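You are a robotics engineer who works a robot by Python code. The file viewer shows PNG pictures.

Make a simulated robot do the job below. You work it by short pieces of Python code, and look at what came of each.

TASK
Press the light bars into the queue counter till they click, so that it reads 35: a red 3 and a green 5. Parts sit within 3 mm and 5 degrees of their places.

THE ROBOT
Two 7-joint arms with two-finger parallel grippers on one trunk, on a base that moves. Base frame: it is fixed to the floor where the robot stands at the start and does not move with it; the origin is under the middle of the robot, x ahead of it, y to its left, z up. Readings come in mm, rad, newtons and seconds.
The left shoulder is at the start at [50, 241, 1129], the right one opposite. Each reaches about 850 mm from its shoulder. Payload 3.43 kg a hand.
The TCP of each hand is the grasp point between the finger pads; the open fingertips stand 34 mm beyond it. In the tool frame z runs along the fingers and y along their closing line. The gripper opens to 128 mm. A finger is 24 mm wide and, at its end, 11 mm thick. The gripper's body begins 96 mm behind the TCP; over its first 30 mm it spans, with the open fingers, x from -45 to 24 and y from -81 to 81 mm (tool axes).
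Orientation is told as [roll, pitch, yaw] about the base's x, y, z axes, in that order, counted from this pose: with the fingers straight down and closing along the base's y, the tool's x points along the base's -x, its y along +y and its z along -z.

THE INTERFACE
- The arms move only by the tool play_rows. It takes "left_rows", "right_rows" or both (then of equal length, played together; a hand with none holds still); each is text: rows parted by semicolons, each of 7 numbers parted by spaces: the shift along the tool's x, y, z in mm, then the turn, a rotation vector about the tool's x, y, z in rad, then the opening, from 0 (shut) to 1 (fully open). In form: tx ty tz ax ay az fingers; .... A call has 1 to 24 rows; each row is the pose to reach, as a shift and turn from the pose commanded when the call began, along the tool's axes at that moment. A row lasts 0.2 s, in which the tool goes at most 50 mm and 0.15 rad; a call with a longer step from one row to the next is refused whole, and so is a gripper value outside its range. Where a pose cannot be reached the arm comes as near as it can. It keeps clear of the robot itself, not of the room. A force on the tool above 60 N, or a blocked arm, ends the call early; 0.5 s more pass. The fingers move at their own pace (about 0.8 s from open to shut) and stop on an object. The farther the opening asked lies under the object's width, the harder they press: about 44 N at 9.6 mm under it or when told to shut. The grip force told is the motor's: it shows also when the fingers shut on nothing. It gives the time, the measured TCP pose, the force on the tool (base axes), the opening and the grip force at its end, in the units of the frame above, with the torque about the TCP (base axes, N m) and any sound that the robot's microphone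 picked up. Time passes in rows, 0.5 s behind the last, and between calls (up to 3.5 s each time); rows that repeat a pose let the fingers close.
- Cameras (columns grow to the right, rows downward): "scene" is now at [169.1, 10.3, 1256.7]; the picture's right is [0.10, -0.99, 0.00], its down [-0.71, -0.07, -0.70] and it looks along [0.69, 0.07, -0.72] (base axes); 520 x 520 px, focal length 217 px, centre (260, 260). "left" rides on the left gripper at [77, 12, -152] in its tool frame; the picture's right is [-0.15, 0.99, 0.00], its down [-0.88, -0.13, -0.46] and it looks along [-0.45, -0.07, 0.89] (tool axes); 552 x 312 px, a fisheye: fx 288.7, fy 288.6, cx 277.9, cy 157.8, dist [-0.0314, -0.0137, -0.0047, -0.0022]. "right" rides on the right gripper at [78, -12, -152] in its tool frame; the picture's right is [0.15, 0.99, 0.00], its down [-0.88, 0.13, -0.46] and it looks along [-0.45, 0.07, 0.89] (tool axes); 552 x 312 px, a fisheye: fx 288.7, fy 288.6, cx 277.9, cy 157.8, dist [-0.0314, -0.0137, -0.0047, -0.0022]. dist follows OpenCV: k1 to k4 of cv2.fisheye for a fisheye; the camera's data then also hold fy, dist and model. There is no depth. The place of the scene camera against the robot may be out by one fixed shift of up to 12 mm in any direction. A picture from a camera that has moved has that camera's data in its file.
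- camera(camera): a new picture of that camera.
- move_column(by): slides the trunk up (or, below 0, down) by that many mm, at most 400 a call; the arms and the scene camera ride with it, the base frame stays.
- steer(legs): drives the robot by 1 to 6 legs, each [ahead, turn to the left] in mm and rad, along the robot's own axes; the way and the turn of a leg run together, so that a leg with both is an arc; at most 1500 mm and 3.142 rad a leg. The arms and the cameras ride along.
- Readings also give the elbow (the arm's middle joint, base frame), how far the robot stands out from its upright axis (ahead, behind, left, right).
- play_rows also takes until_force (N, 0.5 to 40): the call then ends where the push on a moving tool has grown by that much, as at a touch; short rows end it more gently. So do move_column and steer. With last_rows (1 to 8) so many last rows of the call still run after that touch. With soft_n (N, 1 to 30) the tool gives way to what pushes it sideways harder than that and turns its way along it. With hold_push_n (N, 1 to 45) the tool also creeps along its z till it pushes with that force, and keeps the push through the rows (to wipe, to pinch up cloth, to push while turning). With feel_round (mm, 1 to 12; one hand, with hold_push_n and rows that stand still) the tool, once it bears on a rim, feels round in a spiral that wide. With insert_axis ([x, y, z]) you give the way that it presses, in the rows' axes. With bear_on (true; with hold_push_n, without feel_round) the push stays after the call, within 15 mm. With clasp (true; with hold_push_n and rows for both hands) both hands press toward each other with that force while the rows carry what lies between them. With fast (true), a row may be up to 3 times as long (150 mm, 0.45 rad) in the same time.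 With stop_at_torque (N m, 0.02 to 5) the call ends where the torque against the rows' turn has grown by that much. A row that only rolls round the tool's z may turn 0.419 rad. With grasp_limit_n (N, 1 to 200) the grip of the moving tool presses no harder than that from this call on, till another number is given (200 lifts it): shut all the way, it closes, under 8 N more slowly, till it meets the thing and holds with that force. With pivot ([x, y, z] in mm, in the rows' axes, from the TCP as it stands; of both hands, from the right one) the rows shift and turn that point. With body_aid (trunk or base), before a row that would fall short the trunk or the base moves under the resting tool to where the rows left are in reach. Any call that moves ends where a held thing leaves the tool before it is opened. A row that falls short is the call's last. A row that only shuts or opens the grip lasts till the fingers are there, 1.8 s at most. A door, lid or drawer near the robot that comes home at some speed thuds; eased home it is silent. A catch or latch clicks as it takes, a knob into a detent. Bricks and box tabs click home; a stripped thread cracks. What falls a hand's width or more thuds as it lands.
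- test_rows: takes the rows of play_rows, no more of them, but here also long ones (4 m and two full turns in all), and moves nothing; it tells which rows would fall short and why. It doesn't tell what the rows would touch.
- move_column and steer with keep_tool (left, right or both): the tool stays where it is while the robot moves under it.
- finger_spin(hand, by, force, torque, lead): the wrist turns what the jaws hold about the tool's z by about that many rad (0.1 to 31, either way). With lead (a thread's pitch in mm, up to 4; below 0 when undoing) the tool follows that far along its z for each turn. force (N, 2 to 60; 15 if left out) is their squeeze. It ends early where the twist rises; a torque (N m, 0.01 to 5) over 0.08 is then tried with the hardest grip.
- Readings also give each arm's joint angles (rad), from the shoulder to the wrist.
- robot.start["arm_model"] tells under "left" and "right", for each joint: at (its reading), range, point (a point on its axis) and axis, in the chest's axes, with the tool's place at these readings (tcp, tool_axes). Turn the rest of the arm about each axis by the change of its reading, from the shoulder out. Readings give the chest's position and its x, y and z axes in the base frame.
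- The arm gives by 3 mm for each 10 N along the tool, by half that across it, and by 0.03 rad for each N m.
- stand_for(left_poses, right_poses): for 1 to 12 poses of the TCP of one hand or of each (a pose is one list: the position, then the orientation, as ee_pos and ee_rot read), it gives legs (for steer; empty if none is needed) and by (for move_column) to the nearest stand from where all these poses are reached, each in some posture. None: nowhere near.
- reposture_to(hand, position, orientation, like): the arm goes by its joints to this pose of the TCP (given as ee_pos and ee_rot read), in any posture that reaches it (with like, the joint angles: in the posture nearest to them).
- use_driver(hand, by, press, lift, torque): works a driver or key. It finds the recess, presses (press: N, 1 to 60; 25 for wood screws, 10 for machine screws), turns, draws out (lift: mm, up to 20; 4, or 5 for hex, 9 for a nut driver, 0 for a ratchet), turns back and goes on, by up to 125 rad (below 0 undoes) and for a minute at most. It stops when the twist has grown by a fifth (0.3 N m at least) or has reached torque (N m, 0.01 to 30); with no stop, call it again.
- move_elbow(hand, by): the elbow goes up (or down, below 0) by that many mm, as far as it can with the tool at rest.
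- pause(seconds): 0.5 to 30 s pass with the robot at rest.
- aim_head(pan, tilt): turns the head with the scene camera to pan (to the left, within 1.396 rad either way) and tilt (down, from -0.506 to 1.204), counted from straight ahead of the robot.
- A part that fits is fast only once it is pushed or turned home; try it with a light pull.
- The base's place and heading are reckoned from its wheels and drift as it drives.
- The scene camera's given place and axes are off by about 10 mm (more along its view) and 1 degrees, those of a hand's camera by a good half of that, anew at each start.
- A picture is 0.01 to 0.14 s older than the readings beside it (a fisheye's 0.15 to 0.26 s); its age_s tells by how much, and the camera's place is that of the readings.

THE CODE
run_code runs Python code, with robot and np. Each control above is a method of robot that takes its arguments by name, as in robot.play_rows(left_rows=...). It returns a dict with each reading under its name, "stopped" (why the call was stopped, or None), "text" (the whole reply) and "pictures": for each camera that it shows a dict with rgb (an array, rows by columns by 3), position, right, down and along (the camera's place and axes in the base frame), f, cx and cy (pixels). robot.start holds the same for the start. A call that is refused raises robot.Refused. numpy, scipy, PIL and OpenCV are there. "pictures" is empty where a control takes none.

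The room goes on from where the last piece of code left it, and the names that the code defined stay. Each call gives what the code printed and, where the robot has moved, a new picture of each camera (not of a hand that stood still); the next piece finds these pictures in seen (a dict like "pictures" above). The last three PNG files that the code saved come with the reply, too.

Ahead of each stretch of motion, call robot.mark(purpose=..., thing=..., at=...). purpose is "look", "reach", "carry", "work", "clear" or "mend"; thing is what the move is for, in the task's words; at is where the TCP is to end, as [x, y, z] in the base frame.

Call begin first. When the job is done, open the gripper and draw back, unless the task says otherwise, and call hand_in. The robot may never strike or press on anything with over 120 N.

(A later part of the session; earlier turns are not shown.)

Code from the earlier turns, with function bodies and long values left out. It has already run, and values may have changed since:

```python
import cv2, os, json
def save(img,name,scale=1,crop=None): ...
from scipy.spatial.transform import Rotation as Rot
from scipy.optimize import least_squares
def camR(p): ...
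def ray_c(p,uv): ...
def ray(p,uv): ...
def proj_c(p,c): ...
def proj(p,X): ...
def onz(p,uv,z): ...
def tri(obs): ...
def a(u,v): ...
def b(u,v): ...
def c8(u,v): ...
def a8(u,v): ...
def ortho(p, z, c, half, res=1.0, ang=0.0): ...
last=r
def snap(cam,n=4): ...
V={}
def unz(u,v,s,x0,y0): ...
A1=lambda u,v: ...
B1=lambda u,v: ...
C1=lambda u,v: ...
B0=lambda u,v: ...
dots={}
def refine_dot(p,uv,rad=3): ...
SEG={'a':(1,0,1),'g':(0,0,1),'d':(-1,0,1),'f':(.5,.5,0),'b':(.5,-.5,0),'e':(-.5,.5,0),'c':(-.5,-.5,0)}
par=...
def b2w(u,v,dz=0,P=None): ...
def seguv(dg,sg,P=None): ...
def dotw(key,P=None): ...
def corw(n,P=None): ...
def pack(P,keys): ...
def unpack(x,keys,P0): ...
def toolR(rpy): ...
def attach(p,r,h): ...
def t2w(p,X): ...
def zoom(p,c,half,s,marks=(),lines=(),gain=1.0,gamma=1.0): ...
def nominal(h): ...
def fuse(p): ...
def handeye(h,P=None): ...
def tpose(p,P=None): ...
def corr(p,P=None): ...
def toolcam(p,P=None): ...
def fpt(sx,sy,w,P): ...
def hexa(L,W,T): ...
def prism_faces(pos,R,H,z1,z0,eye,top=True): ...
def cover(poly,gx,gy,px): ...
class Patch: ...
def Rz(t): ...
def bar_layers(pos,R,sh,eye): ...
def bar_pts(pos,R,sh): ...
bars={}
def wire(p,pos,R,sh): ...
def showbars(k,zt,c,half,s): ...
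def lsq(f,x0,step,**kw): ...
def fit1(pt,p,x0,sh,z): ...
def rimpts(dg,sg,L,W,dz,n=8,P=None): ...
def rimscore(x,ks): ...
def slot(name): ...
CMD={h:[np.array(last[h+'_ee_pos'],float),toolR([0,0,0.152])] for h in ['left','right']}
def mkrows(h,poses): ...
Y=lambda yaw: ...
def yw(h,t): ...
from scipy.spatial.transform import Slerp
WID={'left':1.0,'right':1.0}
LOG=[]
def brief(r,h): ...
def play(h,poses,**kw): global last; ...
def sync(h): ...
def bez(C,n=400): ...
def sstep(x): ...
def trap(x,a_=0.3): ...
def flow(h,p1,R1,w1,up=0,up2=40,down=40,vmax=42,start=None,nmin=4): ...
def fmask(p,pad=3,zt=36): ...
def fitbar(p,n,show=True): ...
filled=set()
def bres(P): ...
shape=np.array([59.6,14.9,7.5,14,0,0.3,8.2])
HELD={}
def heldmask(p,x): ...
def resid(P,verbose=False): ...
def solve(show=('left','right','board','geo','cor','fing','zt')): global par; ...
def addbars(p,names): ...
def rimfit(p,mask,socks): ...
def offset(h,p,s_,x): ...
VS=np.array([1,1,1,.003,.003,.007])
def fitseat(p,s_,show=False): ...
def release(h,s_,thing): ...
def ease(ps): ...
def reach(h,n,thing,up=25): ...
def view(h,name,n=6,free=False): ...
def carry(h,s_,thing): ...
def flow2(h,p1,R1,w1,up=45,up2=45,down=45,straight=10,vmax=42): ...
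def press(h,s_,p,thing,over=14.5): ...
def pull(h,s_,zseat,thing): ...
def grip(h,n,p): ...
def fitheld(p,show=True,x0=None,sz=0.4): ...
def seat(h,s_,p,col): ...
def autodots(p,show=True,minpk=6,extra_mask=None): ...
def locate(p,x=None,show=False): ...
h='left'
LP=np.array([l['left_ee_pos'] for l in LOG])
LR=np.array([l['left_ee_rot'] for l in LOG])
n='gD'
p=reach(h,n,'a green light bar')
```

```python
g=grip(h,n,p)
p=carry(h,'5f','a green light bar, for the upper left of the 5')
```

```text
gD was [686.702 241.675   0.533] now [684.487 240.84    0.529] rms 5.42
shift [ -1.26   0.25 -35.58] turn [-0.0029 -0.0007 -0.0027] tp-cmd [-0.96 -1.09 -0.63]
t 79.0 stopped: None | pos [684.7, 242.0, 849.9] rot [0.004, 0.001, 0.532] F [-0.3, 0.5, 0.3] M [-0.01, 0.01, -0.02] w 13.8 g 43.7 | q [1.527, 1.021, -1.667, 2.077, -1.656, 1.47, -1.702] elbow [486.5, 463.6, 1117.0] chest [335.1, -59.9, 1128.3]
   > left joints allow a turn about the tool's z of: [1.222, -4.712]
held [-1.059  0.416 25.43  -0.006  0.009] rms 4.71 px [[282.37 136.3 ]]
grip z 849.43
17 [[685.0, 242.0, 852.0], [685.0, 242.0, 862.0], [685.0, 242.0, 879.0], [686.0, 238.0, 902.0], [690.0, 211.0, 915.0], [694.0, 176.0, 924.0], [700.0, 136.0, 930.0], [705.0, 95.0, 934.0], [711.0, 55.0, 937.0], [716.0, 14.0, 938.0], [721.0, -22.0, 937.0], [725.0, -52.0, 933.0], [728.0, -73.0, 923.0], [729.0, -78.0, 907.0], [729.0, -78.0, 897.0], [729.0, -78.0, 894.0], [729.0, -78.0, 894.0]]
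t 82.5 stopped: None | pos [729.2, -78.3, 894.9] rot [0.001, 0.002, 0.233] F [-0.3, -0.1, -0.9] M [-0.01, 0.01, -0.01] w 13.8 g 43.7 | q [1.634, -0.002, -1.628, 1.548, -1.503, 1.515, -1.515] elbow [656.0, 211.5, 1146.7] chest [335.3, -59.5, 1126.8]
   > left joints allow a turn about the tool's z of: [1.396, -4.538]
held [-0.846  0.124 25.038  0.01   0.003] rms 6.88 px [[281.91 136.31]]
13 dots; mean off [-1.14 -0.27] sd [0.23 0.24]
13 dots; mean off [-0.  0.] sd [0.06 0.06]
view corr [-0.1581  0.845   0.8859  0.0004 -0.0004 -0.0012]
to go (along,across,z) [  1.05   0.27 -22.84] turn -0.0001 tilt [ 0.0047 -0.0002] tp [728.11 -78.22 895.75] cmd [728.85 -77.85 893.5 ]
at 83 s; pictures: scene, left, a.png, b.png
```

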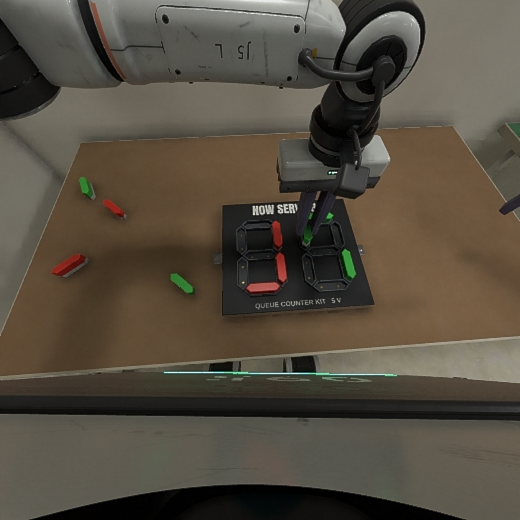

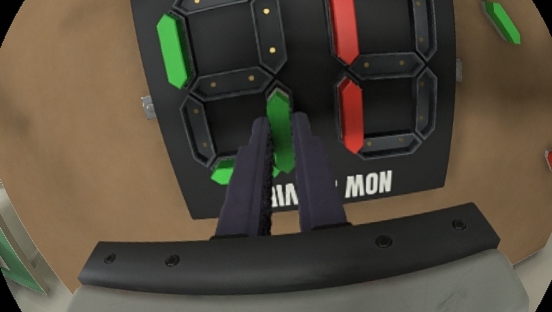

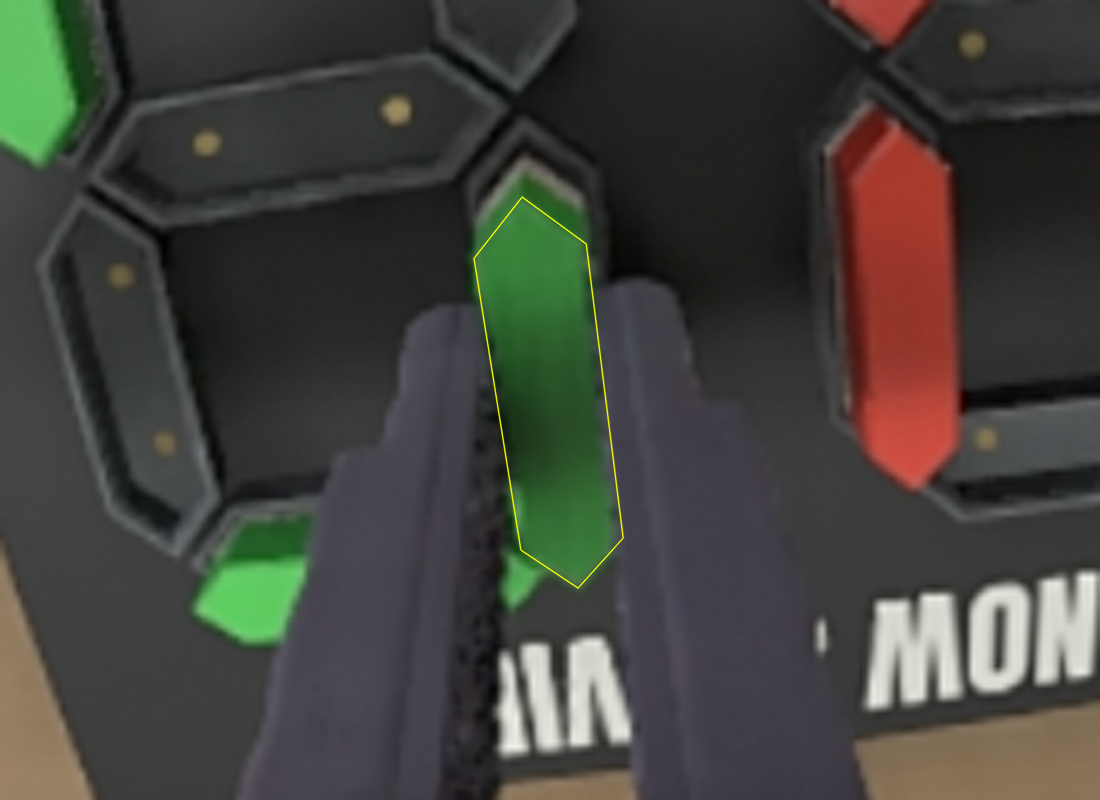

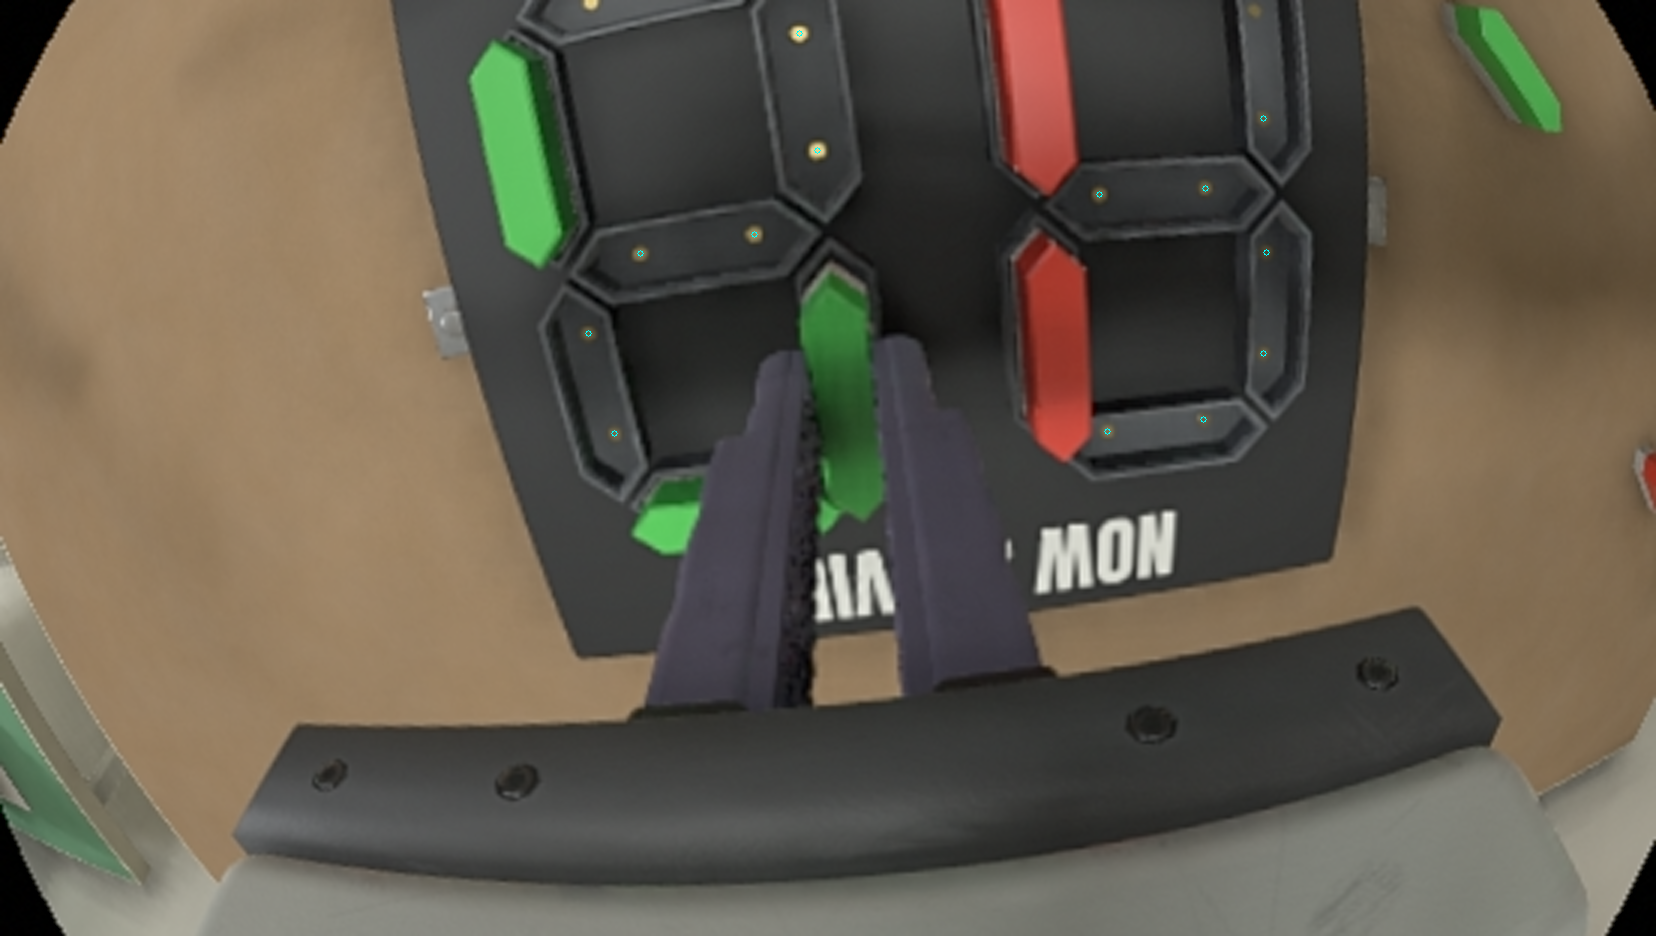

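```python
def timed(Pp,Ra,R1,w0,w1,s_up,vmax,nmin,endrot):
    s=np.r_[0,np.cumsum(np.linalg.norm(np.diff(Pp,axis=0),axis=1)+1e-9)]
    sl=Slerp([0,1],Rot.from_matrix([Ra,R1])); ang=Rot.from_matrix(Ra.T@R1).magnitude()
    for n in range(nmin,24):
        t=np.arange(n+1)/n; ss=trap(t,min(.38,6.5/n))*s[-1]; t_up=np.interp(s_up,ss,t); t_dn=1-endrot/n
        fr=trap((t-t_up)/(t_dn-t_up),.2)
        if np.diff(ss).max()<=vmax and np.diff(fr).max()*ang<=0.14: break
    assert np.diff(ss).max()<49.5 and np.diff(fr).max()*ang<0.149
    return [(np.array([np.interp(ss[i],s,Pp[:,j]) for j in range(3)]),sl(float(np.clip(fr[i],0,1))).as_matrix(),w0+(w1-w0)*fr[i]) for i in range(1,n+1)]
def flow(h,p1,R1,w1,up=0,up2=40,down=40,vmax=42,nmin=4):
    p0,Ra,w0=CMD[h][0],CMD[h][1],WID[h]; p1=np.array(p1,float); z=np.array([0,0,1.])
    q0=p0+up*z; C=[q0]+([q0+up2*z] if up2 else [])+([p1+down*z] if down else [])+[p1]
    return timed(np.vstack([p0,bez(C)]),Ra,R1,w0,w1,up,vmax,nmin,0)
def flow2(h,p1,R1,w1,up=45,up2=45,down=45,straight=10,vmax=42):
    p0,Ra,w0=CMD[h][0],CMD[h][1],WID[h]; p1=np.array(p1,float); z=np.array([0,0,1.])
    q0=p0+up*z; q1=p1+straight*z
    return timed(np.vstack([p0,bez([q0,q0+up2*z,q1+down*z,q1+down*z*.8,q1]),p1]),Ra,R1,w0,w1,25,vmax,6,2)
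seat(h,'5f',p,'green')
n='gA'; bars[n][:2]+=[-1,0]; p=reach(h,n,'a green light bar'); print(last['stands out'])
```

```text
to go (along,across,z) [  1.05   0.27 -22.84] turn -0.0001 tilt [ 0.0047 -0.0002] tp [728.11 -78.22 895.75] cmd [728.85 -77.85 893.5 ]
t 84.8 stopped: None | pos [729.7, -77.9, 873.9] rot [-0.001, 0.0, 0.233] F [-4.5, 3.5, 31.4] M [0.09, 0.22, 0.02] w 13.8 g 43.8 | q [1.6, -0.003, -1.658, 1.538, -1.536, 1.485, -1.522] elbow [656.2, 212.9, 1135.6] chest [333.1, -59.0, 1127.9]
   > left joints allow a turn about the tool's z of: [1.396, -4.538]
   > heard: snap
held [-0.932 -0.125 25.171  0.006 -0.004] rms 5.32 px [[281.56 136.39]]
11 dots; mean off [-0.87  0.41] sd [0.2 0.1]
12 dots; mean off [-0.    0.02] sd [0.06 0.08]
view corr [-0.3232  0.7811 -0.3017 -0.0004  0.0006  0.0001]
bar top z 849.13
t 85.5 stopped: None | pos [729.8, -77.7, 874.2] rot [-0.002, 0.006, 0.233] F [-2.6, -2.4, -1.4] M [-0.13, -0.04, 0.03] w 13.8 g 44.5 | q [1.604, 0.002, -1.655, 1.546, -1.531, 1.485, -1.518] elbow [656.3, 214.8, 1134.5] chest [335.2, -60.3, 1128.4]
   > left joints allow a turn about the tool's z of: [1.396, -4.538]
12 dots; mean off [-0.27 -0.16] sd [0.09 0.07]
12 dots; mean off [-0.  0.] sd [0.05 0.05]
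view corr [ 0.0838  0.2686 -0.0172 -0.0003 -0.0004 -0.0003]
rose 0.13 Fz -1.4
Traceback (most recent call last):
  File "code35", line 19, in <module>
    seat(h,'5f',p,'green')
    ~~~~^^^^^^^^^^^^^^^^^^
  File "code28", line 9, in seat
    ok=pull(h,s_,zs,'try the %s light bar with a light pull'%col); assert ok,'pull'
                                                                          ^^
AssertionError: pull
at 86 s; pictures: scene, left, a.png
```

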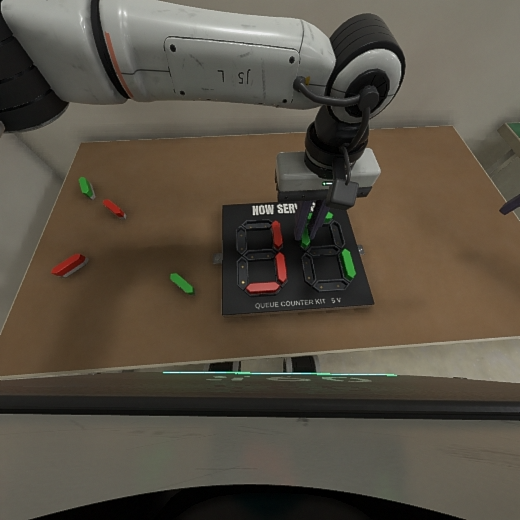

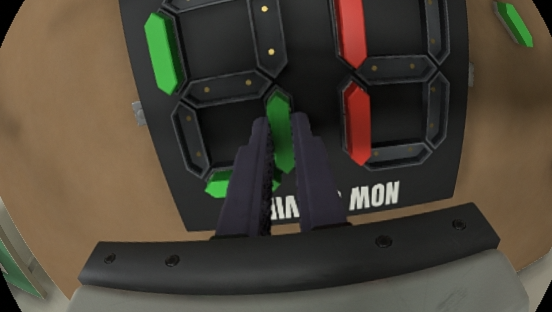

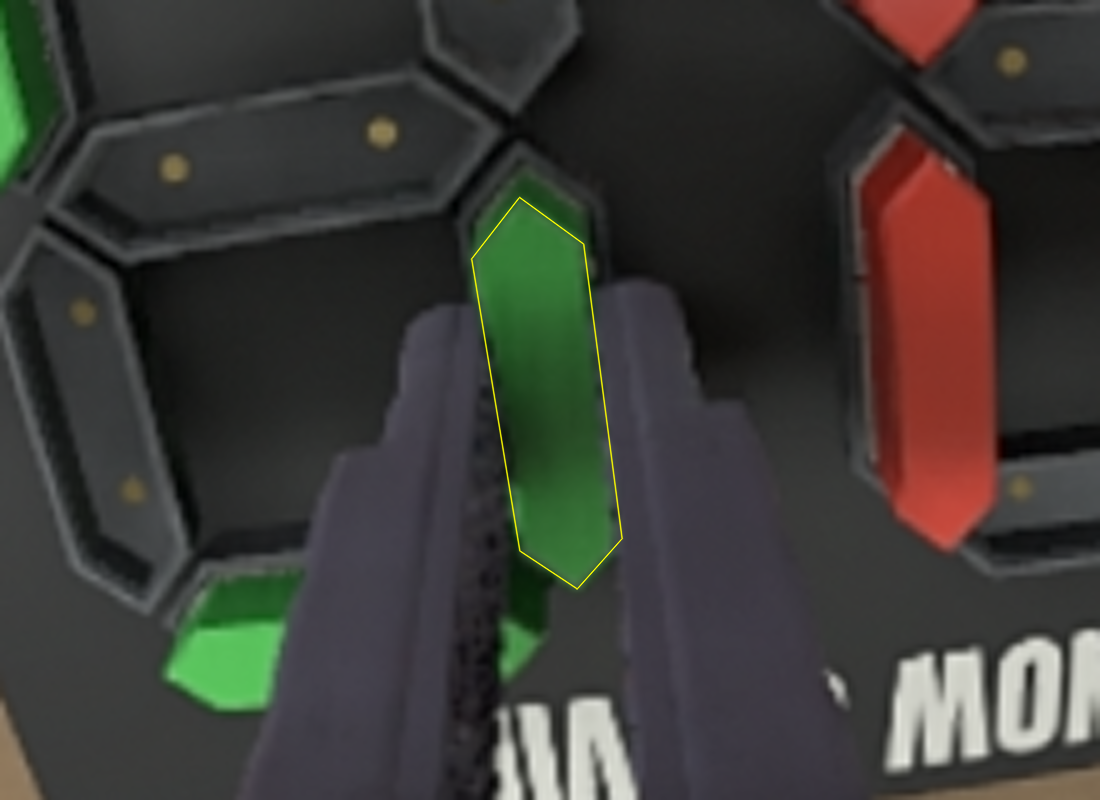

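```python
r=play(h,[(CMD[h][0]+[0,0,0.8],CMD[h][1],0)])
q=view(h,'L_5f_u2',3); locate(q,HELD[h]); rose=tpose(q)[0][2]-tpose(V['L_5f_p'])[0][2]; print('rose',rose)
assert r[h+'_ft_force'][2]<-3 and rose<1.5
def pull(h,s_,zseat,thing):
    p0,R1=CMD[h][0].copy(),CMD[h][1]; zt_=zseat+3.2
    robot.mark(purpose="work",thing=thing,at=[float(round(p0[0],1)),float(round(p0[1],1)),float(round(zseat,1))])
    r=play(h,[(np.r_[p0[:2],p0[2]+(zt_-p0[2])*f],R1,0) for f in (.45,.82,.96,1)])
    q=view(h,h[0].upper()+'_'+s_+'_u',3); locate(q,HELD[h]); tp,tR=tpose(q); print('rose',(tp[2]-zseat).round(2),'Fz',r[h+'_ft_force'][2])
    return tp[2]-zseat<1.6 and r[h+'_ft_force'][2]<-2 and 'heard' not in r['text']
q=release(h,'5f','the green light bar in the 5'); save(zoom(q,(278,140),(140,100),4,gamma=.8)[0],'b.png'); assert last[h+'_width']>25
n='gA'; bars[n][:2]+=[-1,0]; p=reach(h,n,'a green light bar'); print(last['stands out'])
```

```text
t 86.0 stopped: None | pos [729.8, -77.8, 874.3] rot [-0.002, 0.004, 0.234] F [0.1, -1.0, -4.6] M [-0.05, -0.02, -0.03] w 13.8 g 44.5 | q [1.604, 0.0, -1.655, 1.546, -1.532, 1.485, -1.517] elbow [657.0, 212.7, 1136.0] chest [335.4, -60.1, 1128.8]
   > left joints allow a turn about the tool's z of: [1.396, -4.538]
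12 dots; mean off [-0.43 -0.17] sd [0.14 0.12]
12 dots; mean off [0. 0.] sd [0.06 0.05]
view corr [ 0.0305  0.4186  0.0727 -0.001  -0.0004 -0.0011]
rose 0.3276787944720354
t 87.2 stopped: None | pos [729.4, -78.1, 874.7] rot [0.0, 0.004, 0.234] F [0.3, 0.5, 0.5] M [0.03, 0.02, 0.03] w 35.7 g 0.2 | q [1.604, -0.002, -1.656, 1.545, -1.532, 1.487, -1.517] elbow [652.6, 214.2, 1135.9] chest [334.5, -59.7, 1127.4]
   > left joints allow a turn about the tool's z of: [1.396, -4.538]
12 dots; mean off [-0.85 -0.66] sd [0.37 0.16]
12 dots; mean off [-0. -0.] sd [0.07 0.06]
view corr [ 0.4391  0.8612 -0.3305 -0.0006 -0.0012 -0.0012]
seat 5f off [ 0.09 -0.4 ] top z 850.41 deg -0.09 | z alone 851.14
22
t 91.8 stopped: None | pos [793.1, 448.7, 884.5] rot [0.003, -0.004, 0.679] F [-0.8, 0.3, -0.1] M [0.03, -0.04, -0.02] w 35.7 g 0.1 | q [1.606, 0.995, -1.651, 1.258, -1.541, 1.531, -2.351] elbow [495.2, 460.9, 1132.4] chest [334.5, -59.7, 1127.3]
   > left joints allow a turn about the tool's z of: [0.524, -5.236]
gA was [793.652 447.712   0.68 ] now [794.928 447.458   0.679] rms 5.22
[583.0, 280.0, 550.0, 612.0]
at 92 s; pictures: scene, left, b.png, a.png
```

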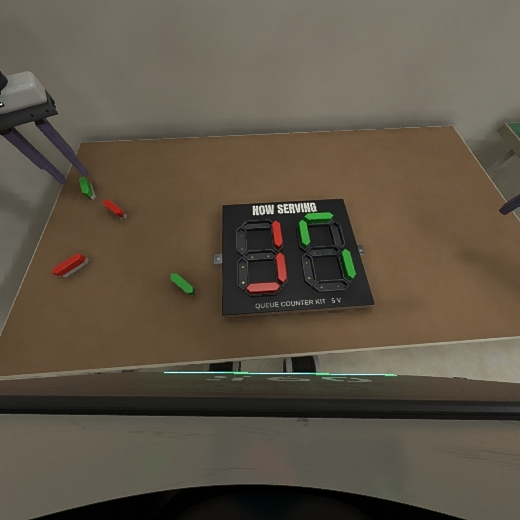

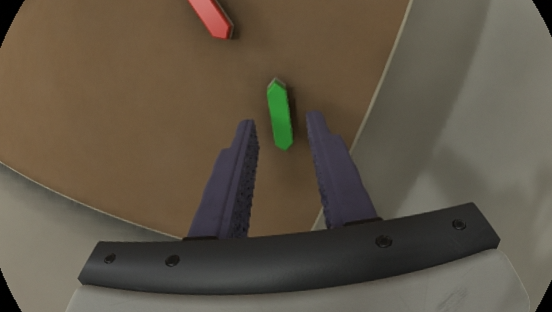

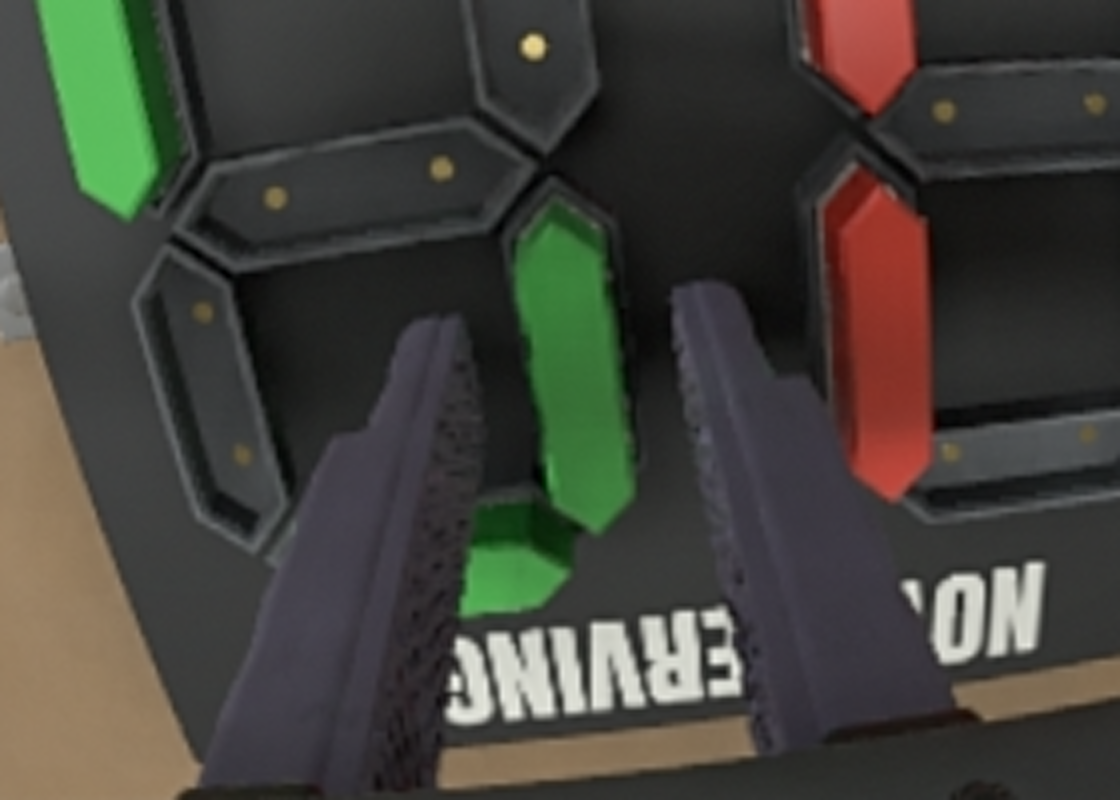

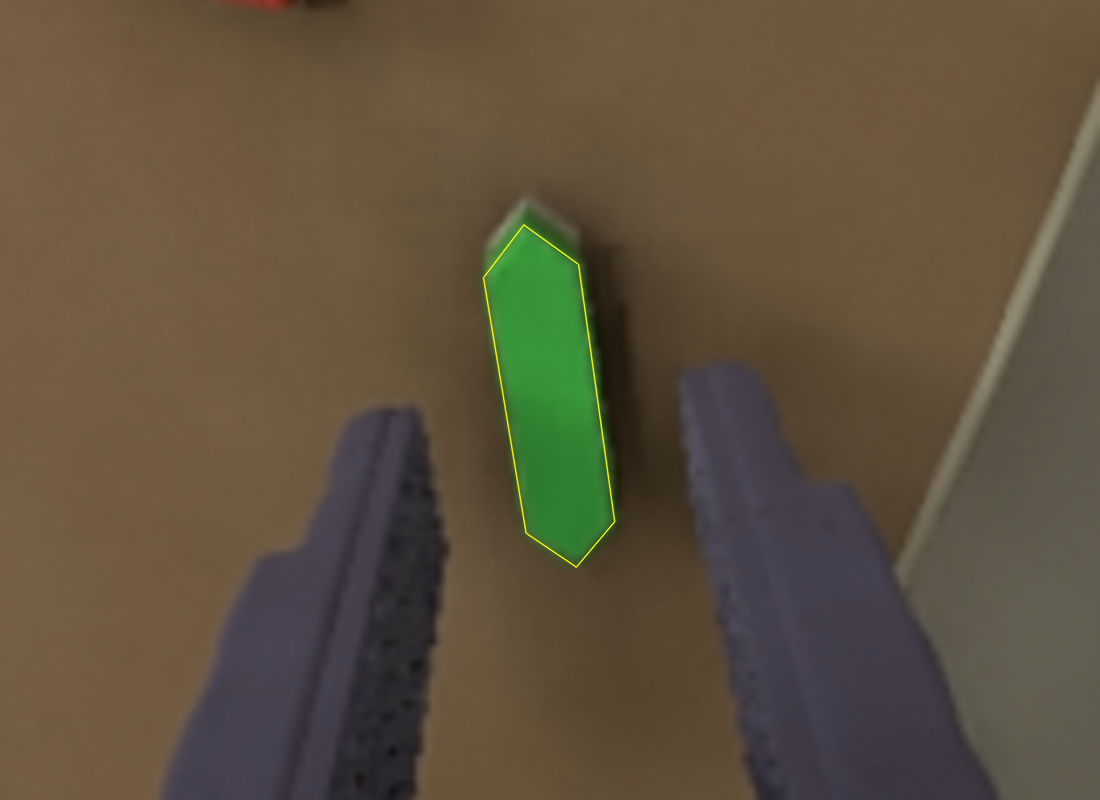

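```python
g=grip(h,n,p)
p=carry(h,'5g','a green light bar, for the middle of the 5')
```

```text
gA was [793.652 447.712   0.68 ] now [794.928 447.458   0.679] rms 5.22
shift [  1.31  -0.3  -36.25] turn [-0.0042  0.0002 -0.0005] tp-cmd [-0.03  0.05  0.04]
t 93.6 stopped: None | pos [795.5, 448.2, 847.7] rot [0.003, -0.002, 0.679] F [0.4, 0.3, 0.7] M [-0.01, 0.0, 0.0] w 13.6 g 44.2 | q [1.536, 0.981, -1.66, 1.239, -1.553, 1.456, -2.356] elbow [495.5, 459.7, 1119.4] chest [334.5, -59.7, 1127.3]
   > left joints allow a turn about the tool's z of: [0.524, -5.236]
held [ 0.453  0.022 24.179 -0.003  0.001] rms 3.97 px [[281.51 135.12]]
grip z 847.62
24 [[795.0, 447.0, 852.0], [795.0, 447.0, 861.0], [795.0, 447.0, 876.0], [795.0, 446.0, 897.0], [791.0, 422.0, 909.0], [786.0, 390.0, 915.0], [779.0, 352.0, 921.0], [773.0, 313.0, 925.0], [767.0, 274.0, 929.0], [761.0, 235.0, 931.0], [754.0, 196.0, 933.0], [748.0, 157.0, 935.0], [742.0, 118.0, 937.0], [735.0, 79.0, 937.0], [729.0, 40.0, 938.0], [723.0, 1.0, 937.0], [716.0, -37.0, 936.0], [711.0, -70.0, 933.0], [707.0, -97.0, 929.0], [704.0, -115.0, 920.0], [703.0, -120.0, 906.0], [703.0, -120.0, 897.0], [703.0, -120.0, 894.0], [703.0, -120.0, 894.0]]
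t 98.7 stopped: None | pos [703.4, -121.2, 892.9] rot [0.001, 0.0, 1.804] F [0.3, -0.6, -1.3] M [0.0, 0.0, 0.01] w 13.6 g 44.2 | q [1.669, -0.122, -1.656, 1.518, -1.468, 1.478, 0.143] elbow [655.4, 175.0, 1155.2] chest [334.1, -59.1, 1127.0]
   > left joints allow a turn about the tool's z of: [3.142, -2.967]
held [ 0.586 -0.036 23.83   0.008  0.007] rms 7.4 px [[281.4  135.15]]
4 dots; mean off [ 0.57 -1.83] sd [0.1  0.08]
5 dots; mean off [-0.01 -0.01] sd [0.06 0.04]
view corr [0.3072 1.4991 0.177  0.0009 0.     0.0003]
to go (along,across,z) [  0.5    0.73 -21.44] turn -0.0007 tilt [0.0007 0.0011] tp [ 703.81 -120.23  893.12] cmd [ 703.   -119.98  893.5 ]
at 99 s; pictures: scene, left, a.png, b.png
```

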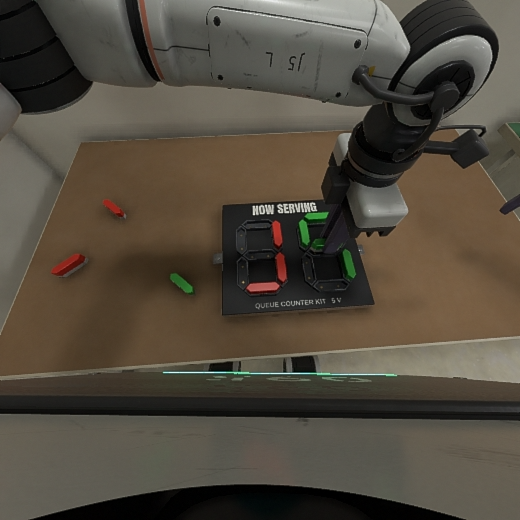

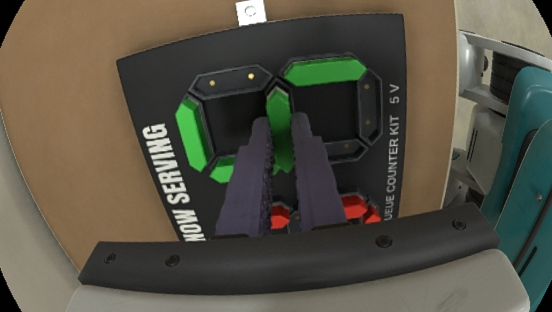

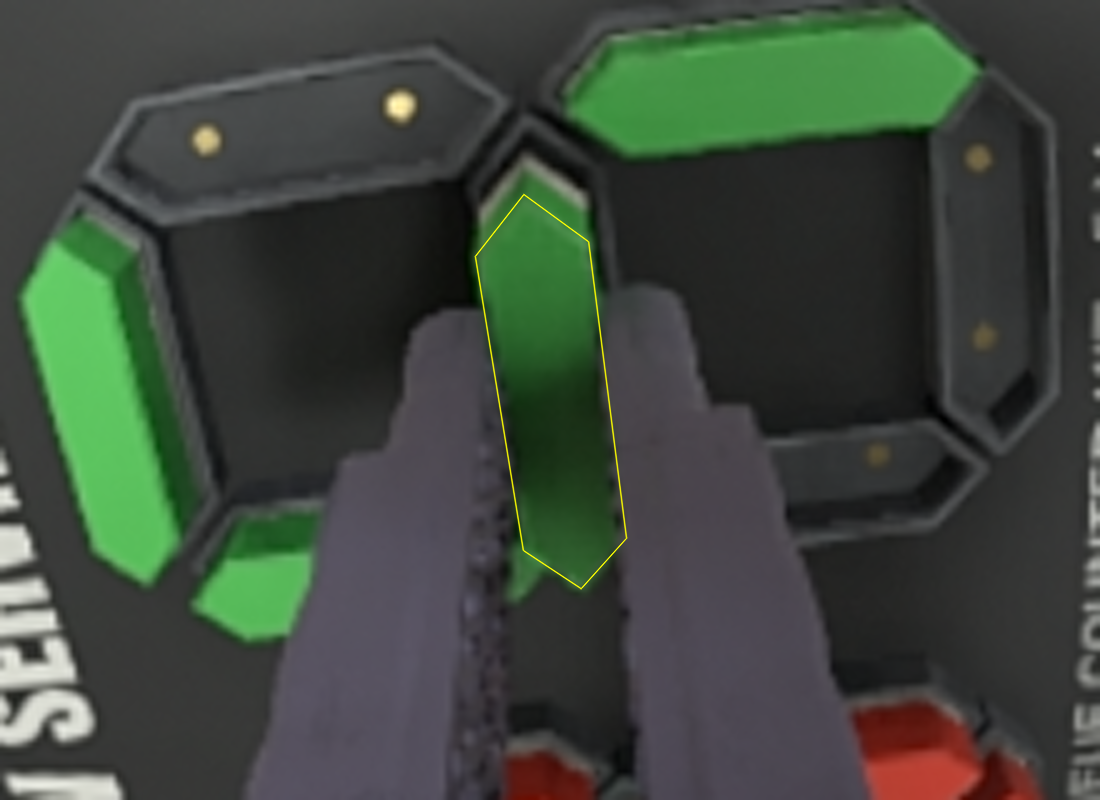

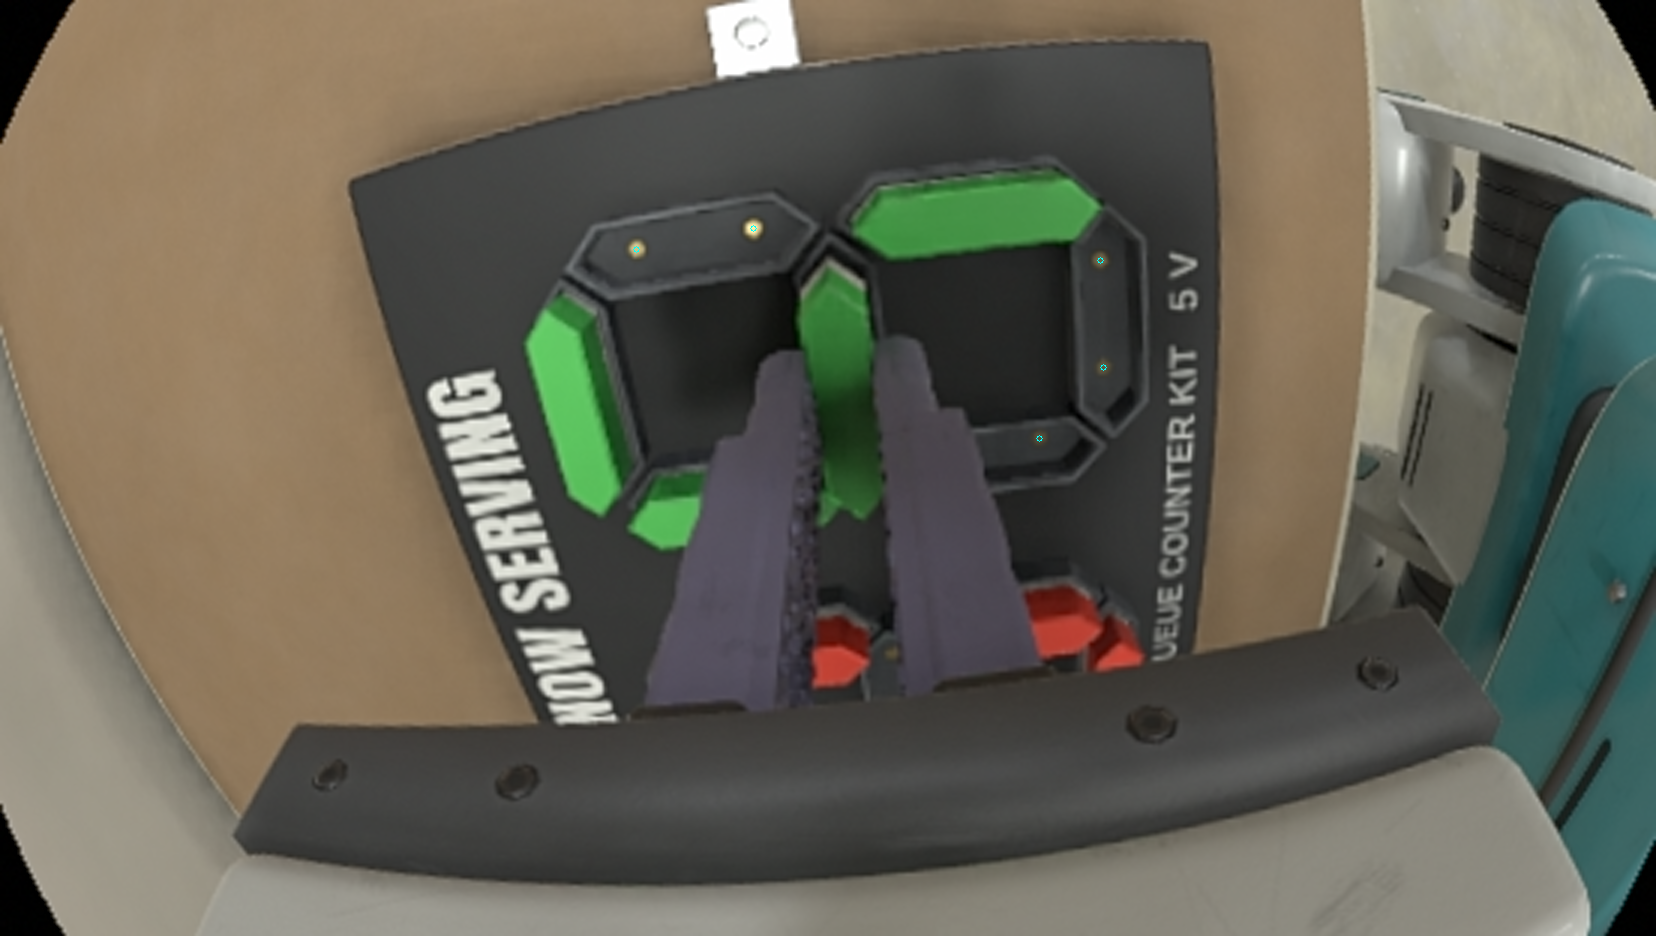

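```python
seat(h,'5g',p,'green')
n='gC'; bars[n][:2]+=[-0.5,0]; p=reach(h,n,'a green light bar'); print(last['stands out'])
```

```text
to go (along,across,z) [  0.5    0.73 -21.44] turn -0.0007 tilt [0.0007 0.0011] tp [ 703.81 -120.23  893.12] cmd [ 703.   -119.98  893.5 ]
t 100.9 stopped: None | pos [702.9, -120.8, 873.1] rot [-0.007, 0.001, 1.804] F [0.8, 2.2, 29.2] M [0.26, 0.05, -0.02] w 13.6 g 43.8 | q [1.637, -0.126, -1.689, 1.52, -1.503, 1.447, 0.148] elbow [658.3, 175.3, 1144.2] chest [333.1, -59.1, 1126.0]
   > left joints allow a turn about the tool's z of: [3.142, -2.793]
   > heard: snap
held [ 0.354 -0.009 23.904  0.012 -0.008] rms 6.87 px [[281.48 135.41]]
4 dots; mean off [-0.1  -1.28] sd [0.15 0.06]
5 dots; mean off [-0.03  0.03] sd [0.1  0.08]
view corr [-0.2088  0.9045  0.2101  0.0001 -0.0006 -0.0011]
bar top z 849.25
t 101.8 stopped: None | pos [703.0, -120.7, 873.5] rot [-0.003, 0.002, 1.801] F [2.5, -2.7, -4.7] M [-0.07, -0.1, 0.02] w 13.6 g 43.7 | q [1.641, -0.122, -1.688, 1.527, -1.497, 1.447, 0.15] elbow [657.4, 176.0, 1143.3] chest [335.6, -60.2, 1125.1]
   > left joints allow a turn about the tool's z of: [3.142, -2.793]
4 dots; mean off [ 0.13 -1.7 ] sd [0.11 0.1 ]
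5 dots; mean off [-0.03 -0.03] sd [0.09 0.09]
view corr [-0.0525  1.213   0.3321  0.0013 -0.0001  0.0004]
rose 0.31 Fz -4.7
t 103.0 stopped: None | pos [703.8, -120.6, 875.3] rot [-0.003, 0.002, 1.801] F [-1.1, -0.1, -0.1] M [0.01, 0.01, 0.0] w 35.7 g 0.1 | q [1.639, -0.124, -1.688, 1.524, -1.499, 1.449, 0.148] elbow [658.4, 176.2, 1145.2] chest [335.1, -59.9, 1125.5]
   > left joints allow a turn about the tool's z of: [3.142, -2.793]
4 dots; mean off [-0.24 -1.47] sd [0.34 0.1 ]
4 dots; mean off [-0.01 -0.01] sd [0.1  0.08]
view corr [-0.381   1.2346 -0.4085  0.0008 -0.0004  0.0002]
seat 5g off [-0.53  0.44] top z 852.49 deg -0.14 | z alone 849.82
14
t 106.1 stopped: None | pos [596.9, 140.3, 885.2] rot [0.001, -0.002, 1.09] F [-0.3, -0.1, 1.2] M [0.01, -0.01, 0.0] w 35.7 g 0.0 | q [1.639, 0.833, -1.665, 2.417, -1.573, 1.51, -0.623] elbow [535.5, 433.9, 1140.7] chest [335.1, -59.8, 1125.4]
   > left joints allow a turn about the tool's z of: [2.269, -3.491]
gC was [595.76  140.636   1.086] now [596.186 139.827   1.078] rms 5.68
[395.0, 280.0, 518.0, 612.0]
at 106 s; pictures: scene, left, b.png, a.png
```

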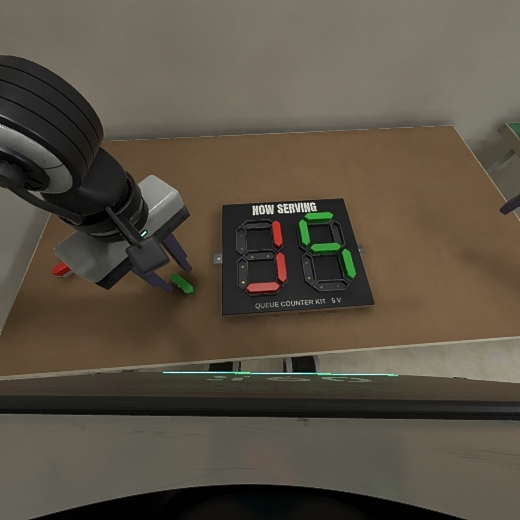

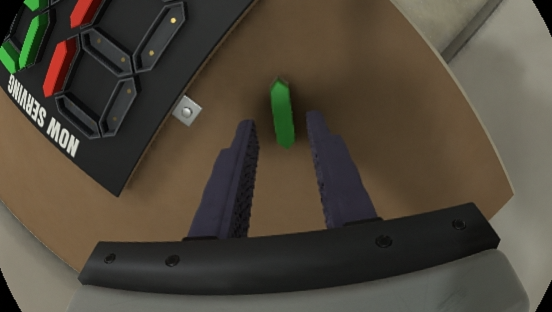

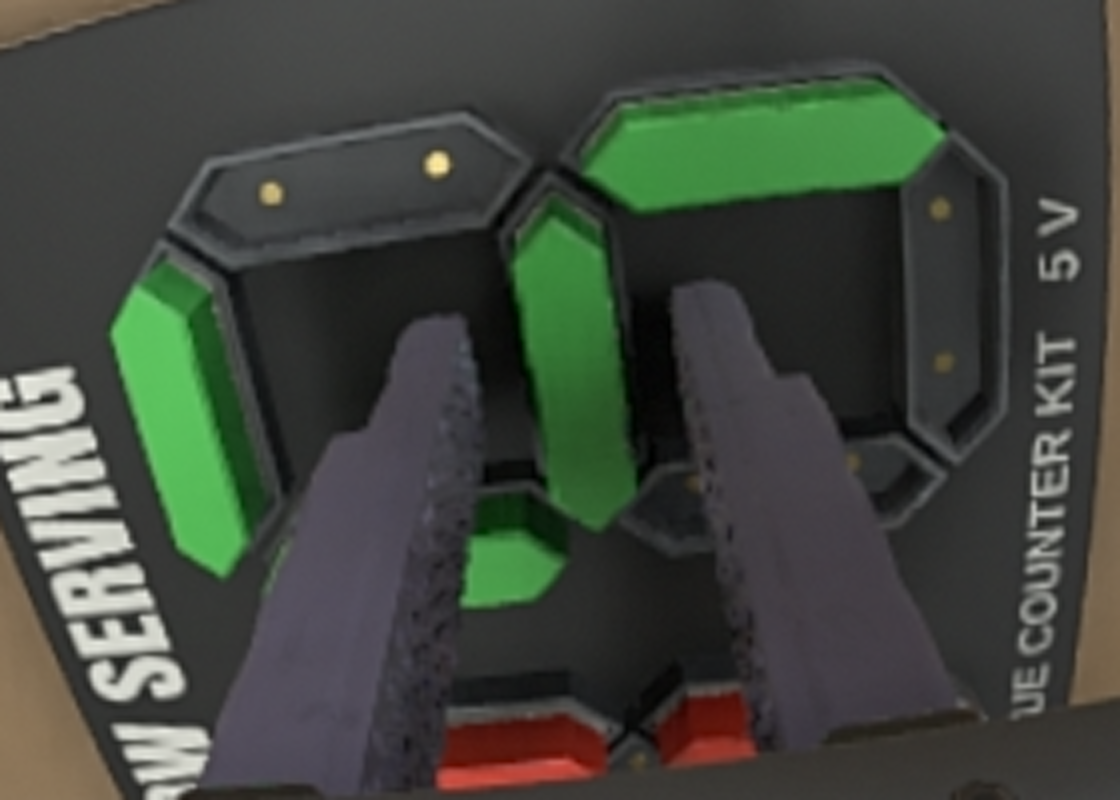

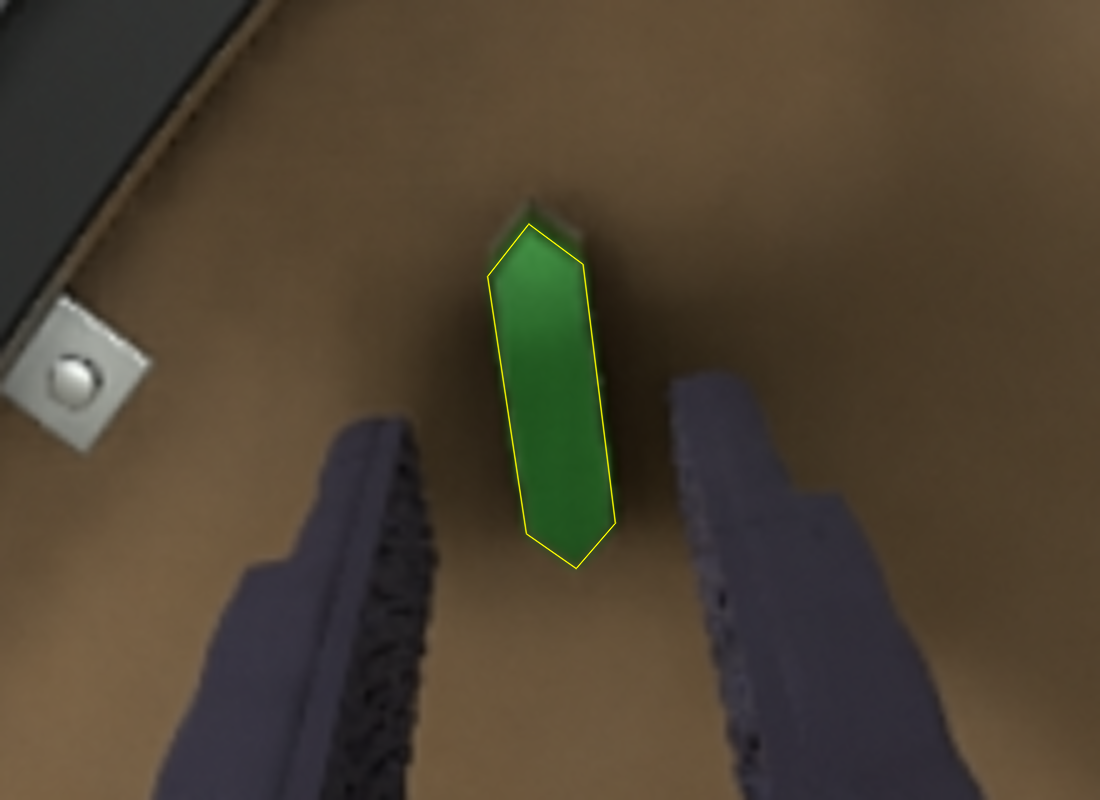

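```python
sp,sy=slot('5d'); tt=robot.test_rows(left_rows=mkrows(h,[(CMD[h][0]+[0,0,40],CMD[h][1],.1),(np.r_[sp[:2],935],Y(yw(h,sy)),.1),(np.r_[sp[:2],858],Y(yw(h,sy)),.3)]))['text']; print(tt); assert 'every row' in tt
g=grip(h,n,p)
p=carry(h,'5d','a green light bar, for the bottom of the 5')
```

```text
every row is in reach
gC was [595.76  140.636   1.086] now [596.186 139.827   1.078] rms 5.68
shift [ -1.17  -0.11 -36.26] turn [-0.0014  0.0001 -0.0115] tp-cmd [ 1.59 -0.7   0.05]
t 107.9 stopped: None | pos [595.2, 141.4, 848.9] rot [0.003, -0.003, 1.072] F [0.0, -0.1, 0.5] M [-0.01, 0.0, 0.0] w 13.7 g 43.9 | q [1.555, 0.831, -1.73, 2.409, -1.703, 1.468, -0.635] elbow [534.8, 432.6, 1119.8] chest [335.1, -59.9, 1125.4]
   > left joints allow a turn about the tool's z of: [2.269, -3.665]
held [ 0.206  0.118 25.349  0.001  0.011] rms 4.13 px [[281.68 134.74]]
grip z 849.26
16 [[595.0, 141.0, 852.0], [595.0, 141.0, 863.0], [595.0, 141.0, 880.0], [595.0, 136.0, 903.0], [599.0, 109.0, 917.0], [604.0, 73.0, 926.0], [609.0, 35.0, 932.0], [615.0, -4.0, 935.0], [620.0, -43.0, 937.0], [625.0, -80.0, 937.0], [630.0, -111.0, 933.0], [633.0, -132.0, 923.0], [633.0, -137.0, 907.0], [633.0, -137.0, 897.0], [633.0, -137.0, 894.0], [633.0, -137.0, 894.0]]
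t 111.4 stopped: None | pos [633.7, -136.2, 892.8] rot [0.004, 0.001, 1.801] F [0.1, -0.5, -0.5] M [0.02, 0.01, 0.0] w 13.7 g 44.1 | q [1.712, -0.166, -1.663, 1.709, -1.445, 1.436, 0.367] elbow [655.1, 161.5, 1166.0] chest [335.2, -59.9, 1125.1]
   > left joints allow a turn about the tool's z of: [3.316, -2.618]
held [ 0.668  0.434 24.982  0.002  0.006] rms 6.46 px [[282.05 134.28]]
2 dots; mean off [-1.96 -1.14] sd [0.19 0.05]
2 dots; mean off [-0.02 -0.01] sd [0.1  0.03]
view corr [-1.8742  0.8431  0.0667  0.0004  0.0002  0.001 ]
to go (along,across,z) [ -1.43  -0.88 -20.37] turn 0.001 tilt [0.0028 0.0053] tp [ 632.31 -135.08  893.22] cmd [ 633.23 -136.68  893.5 ]
at 111 s; pictures: scene, left, a.png, b.png
```

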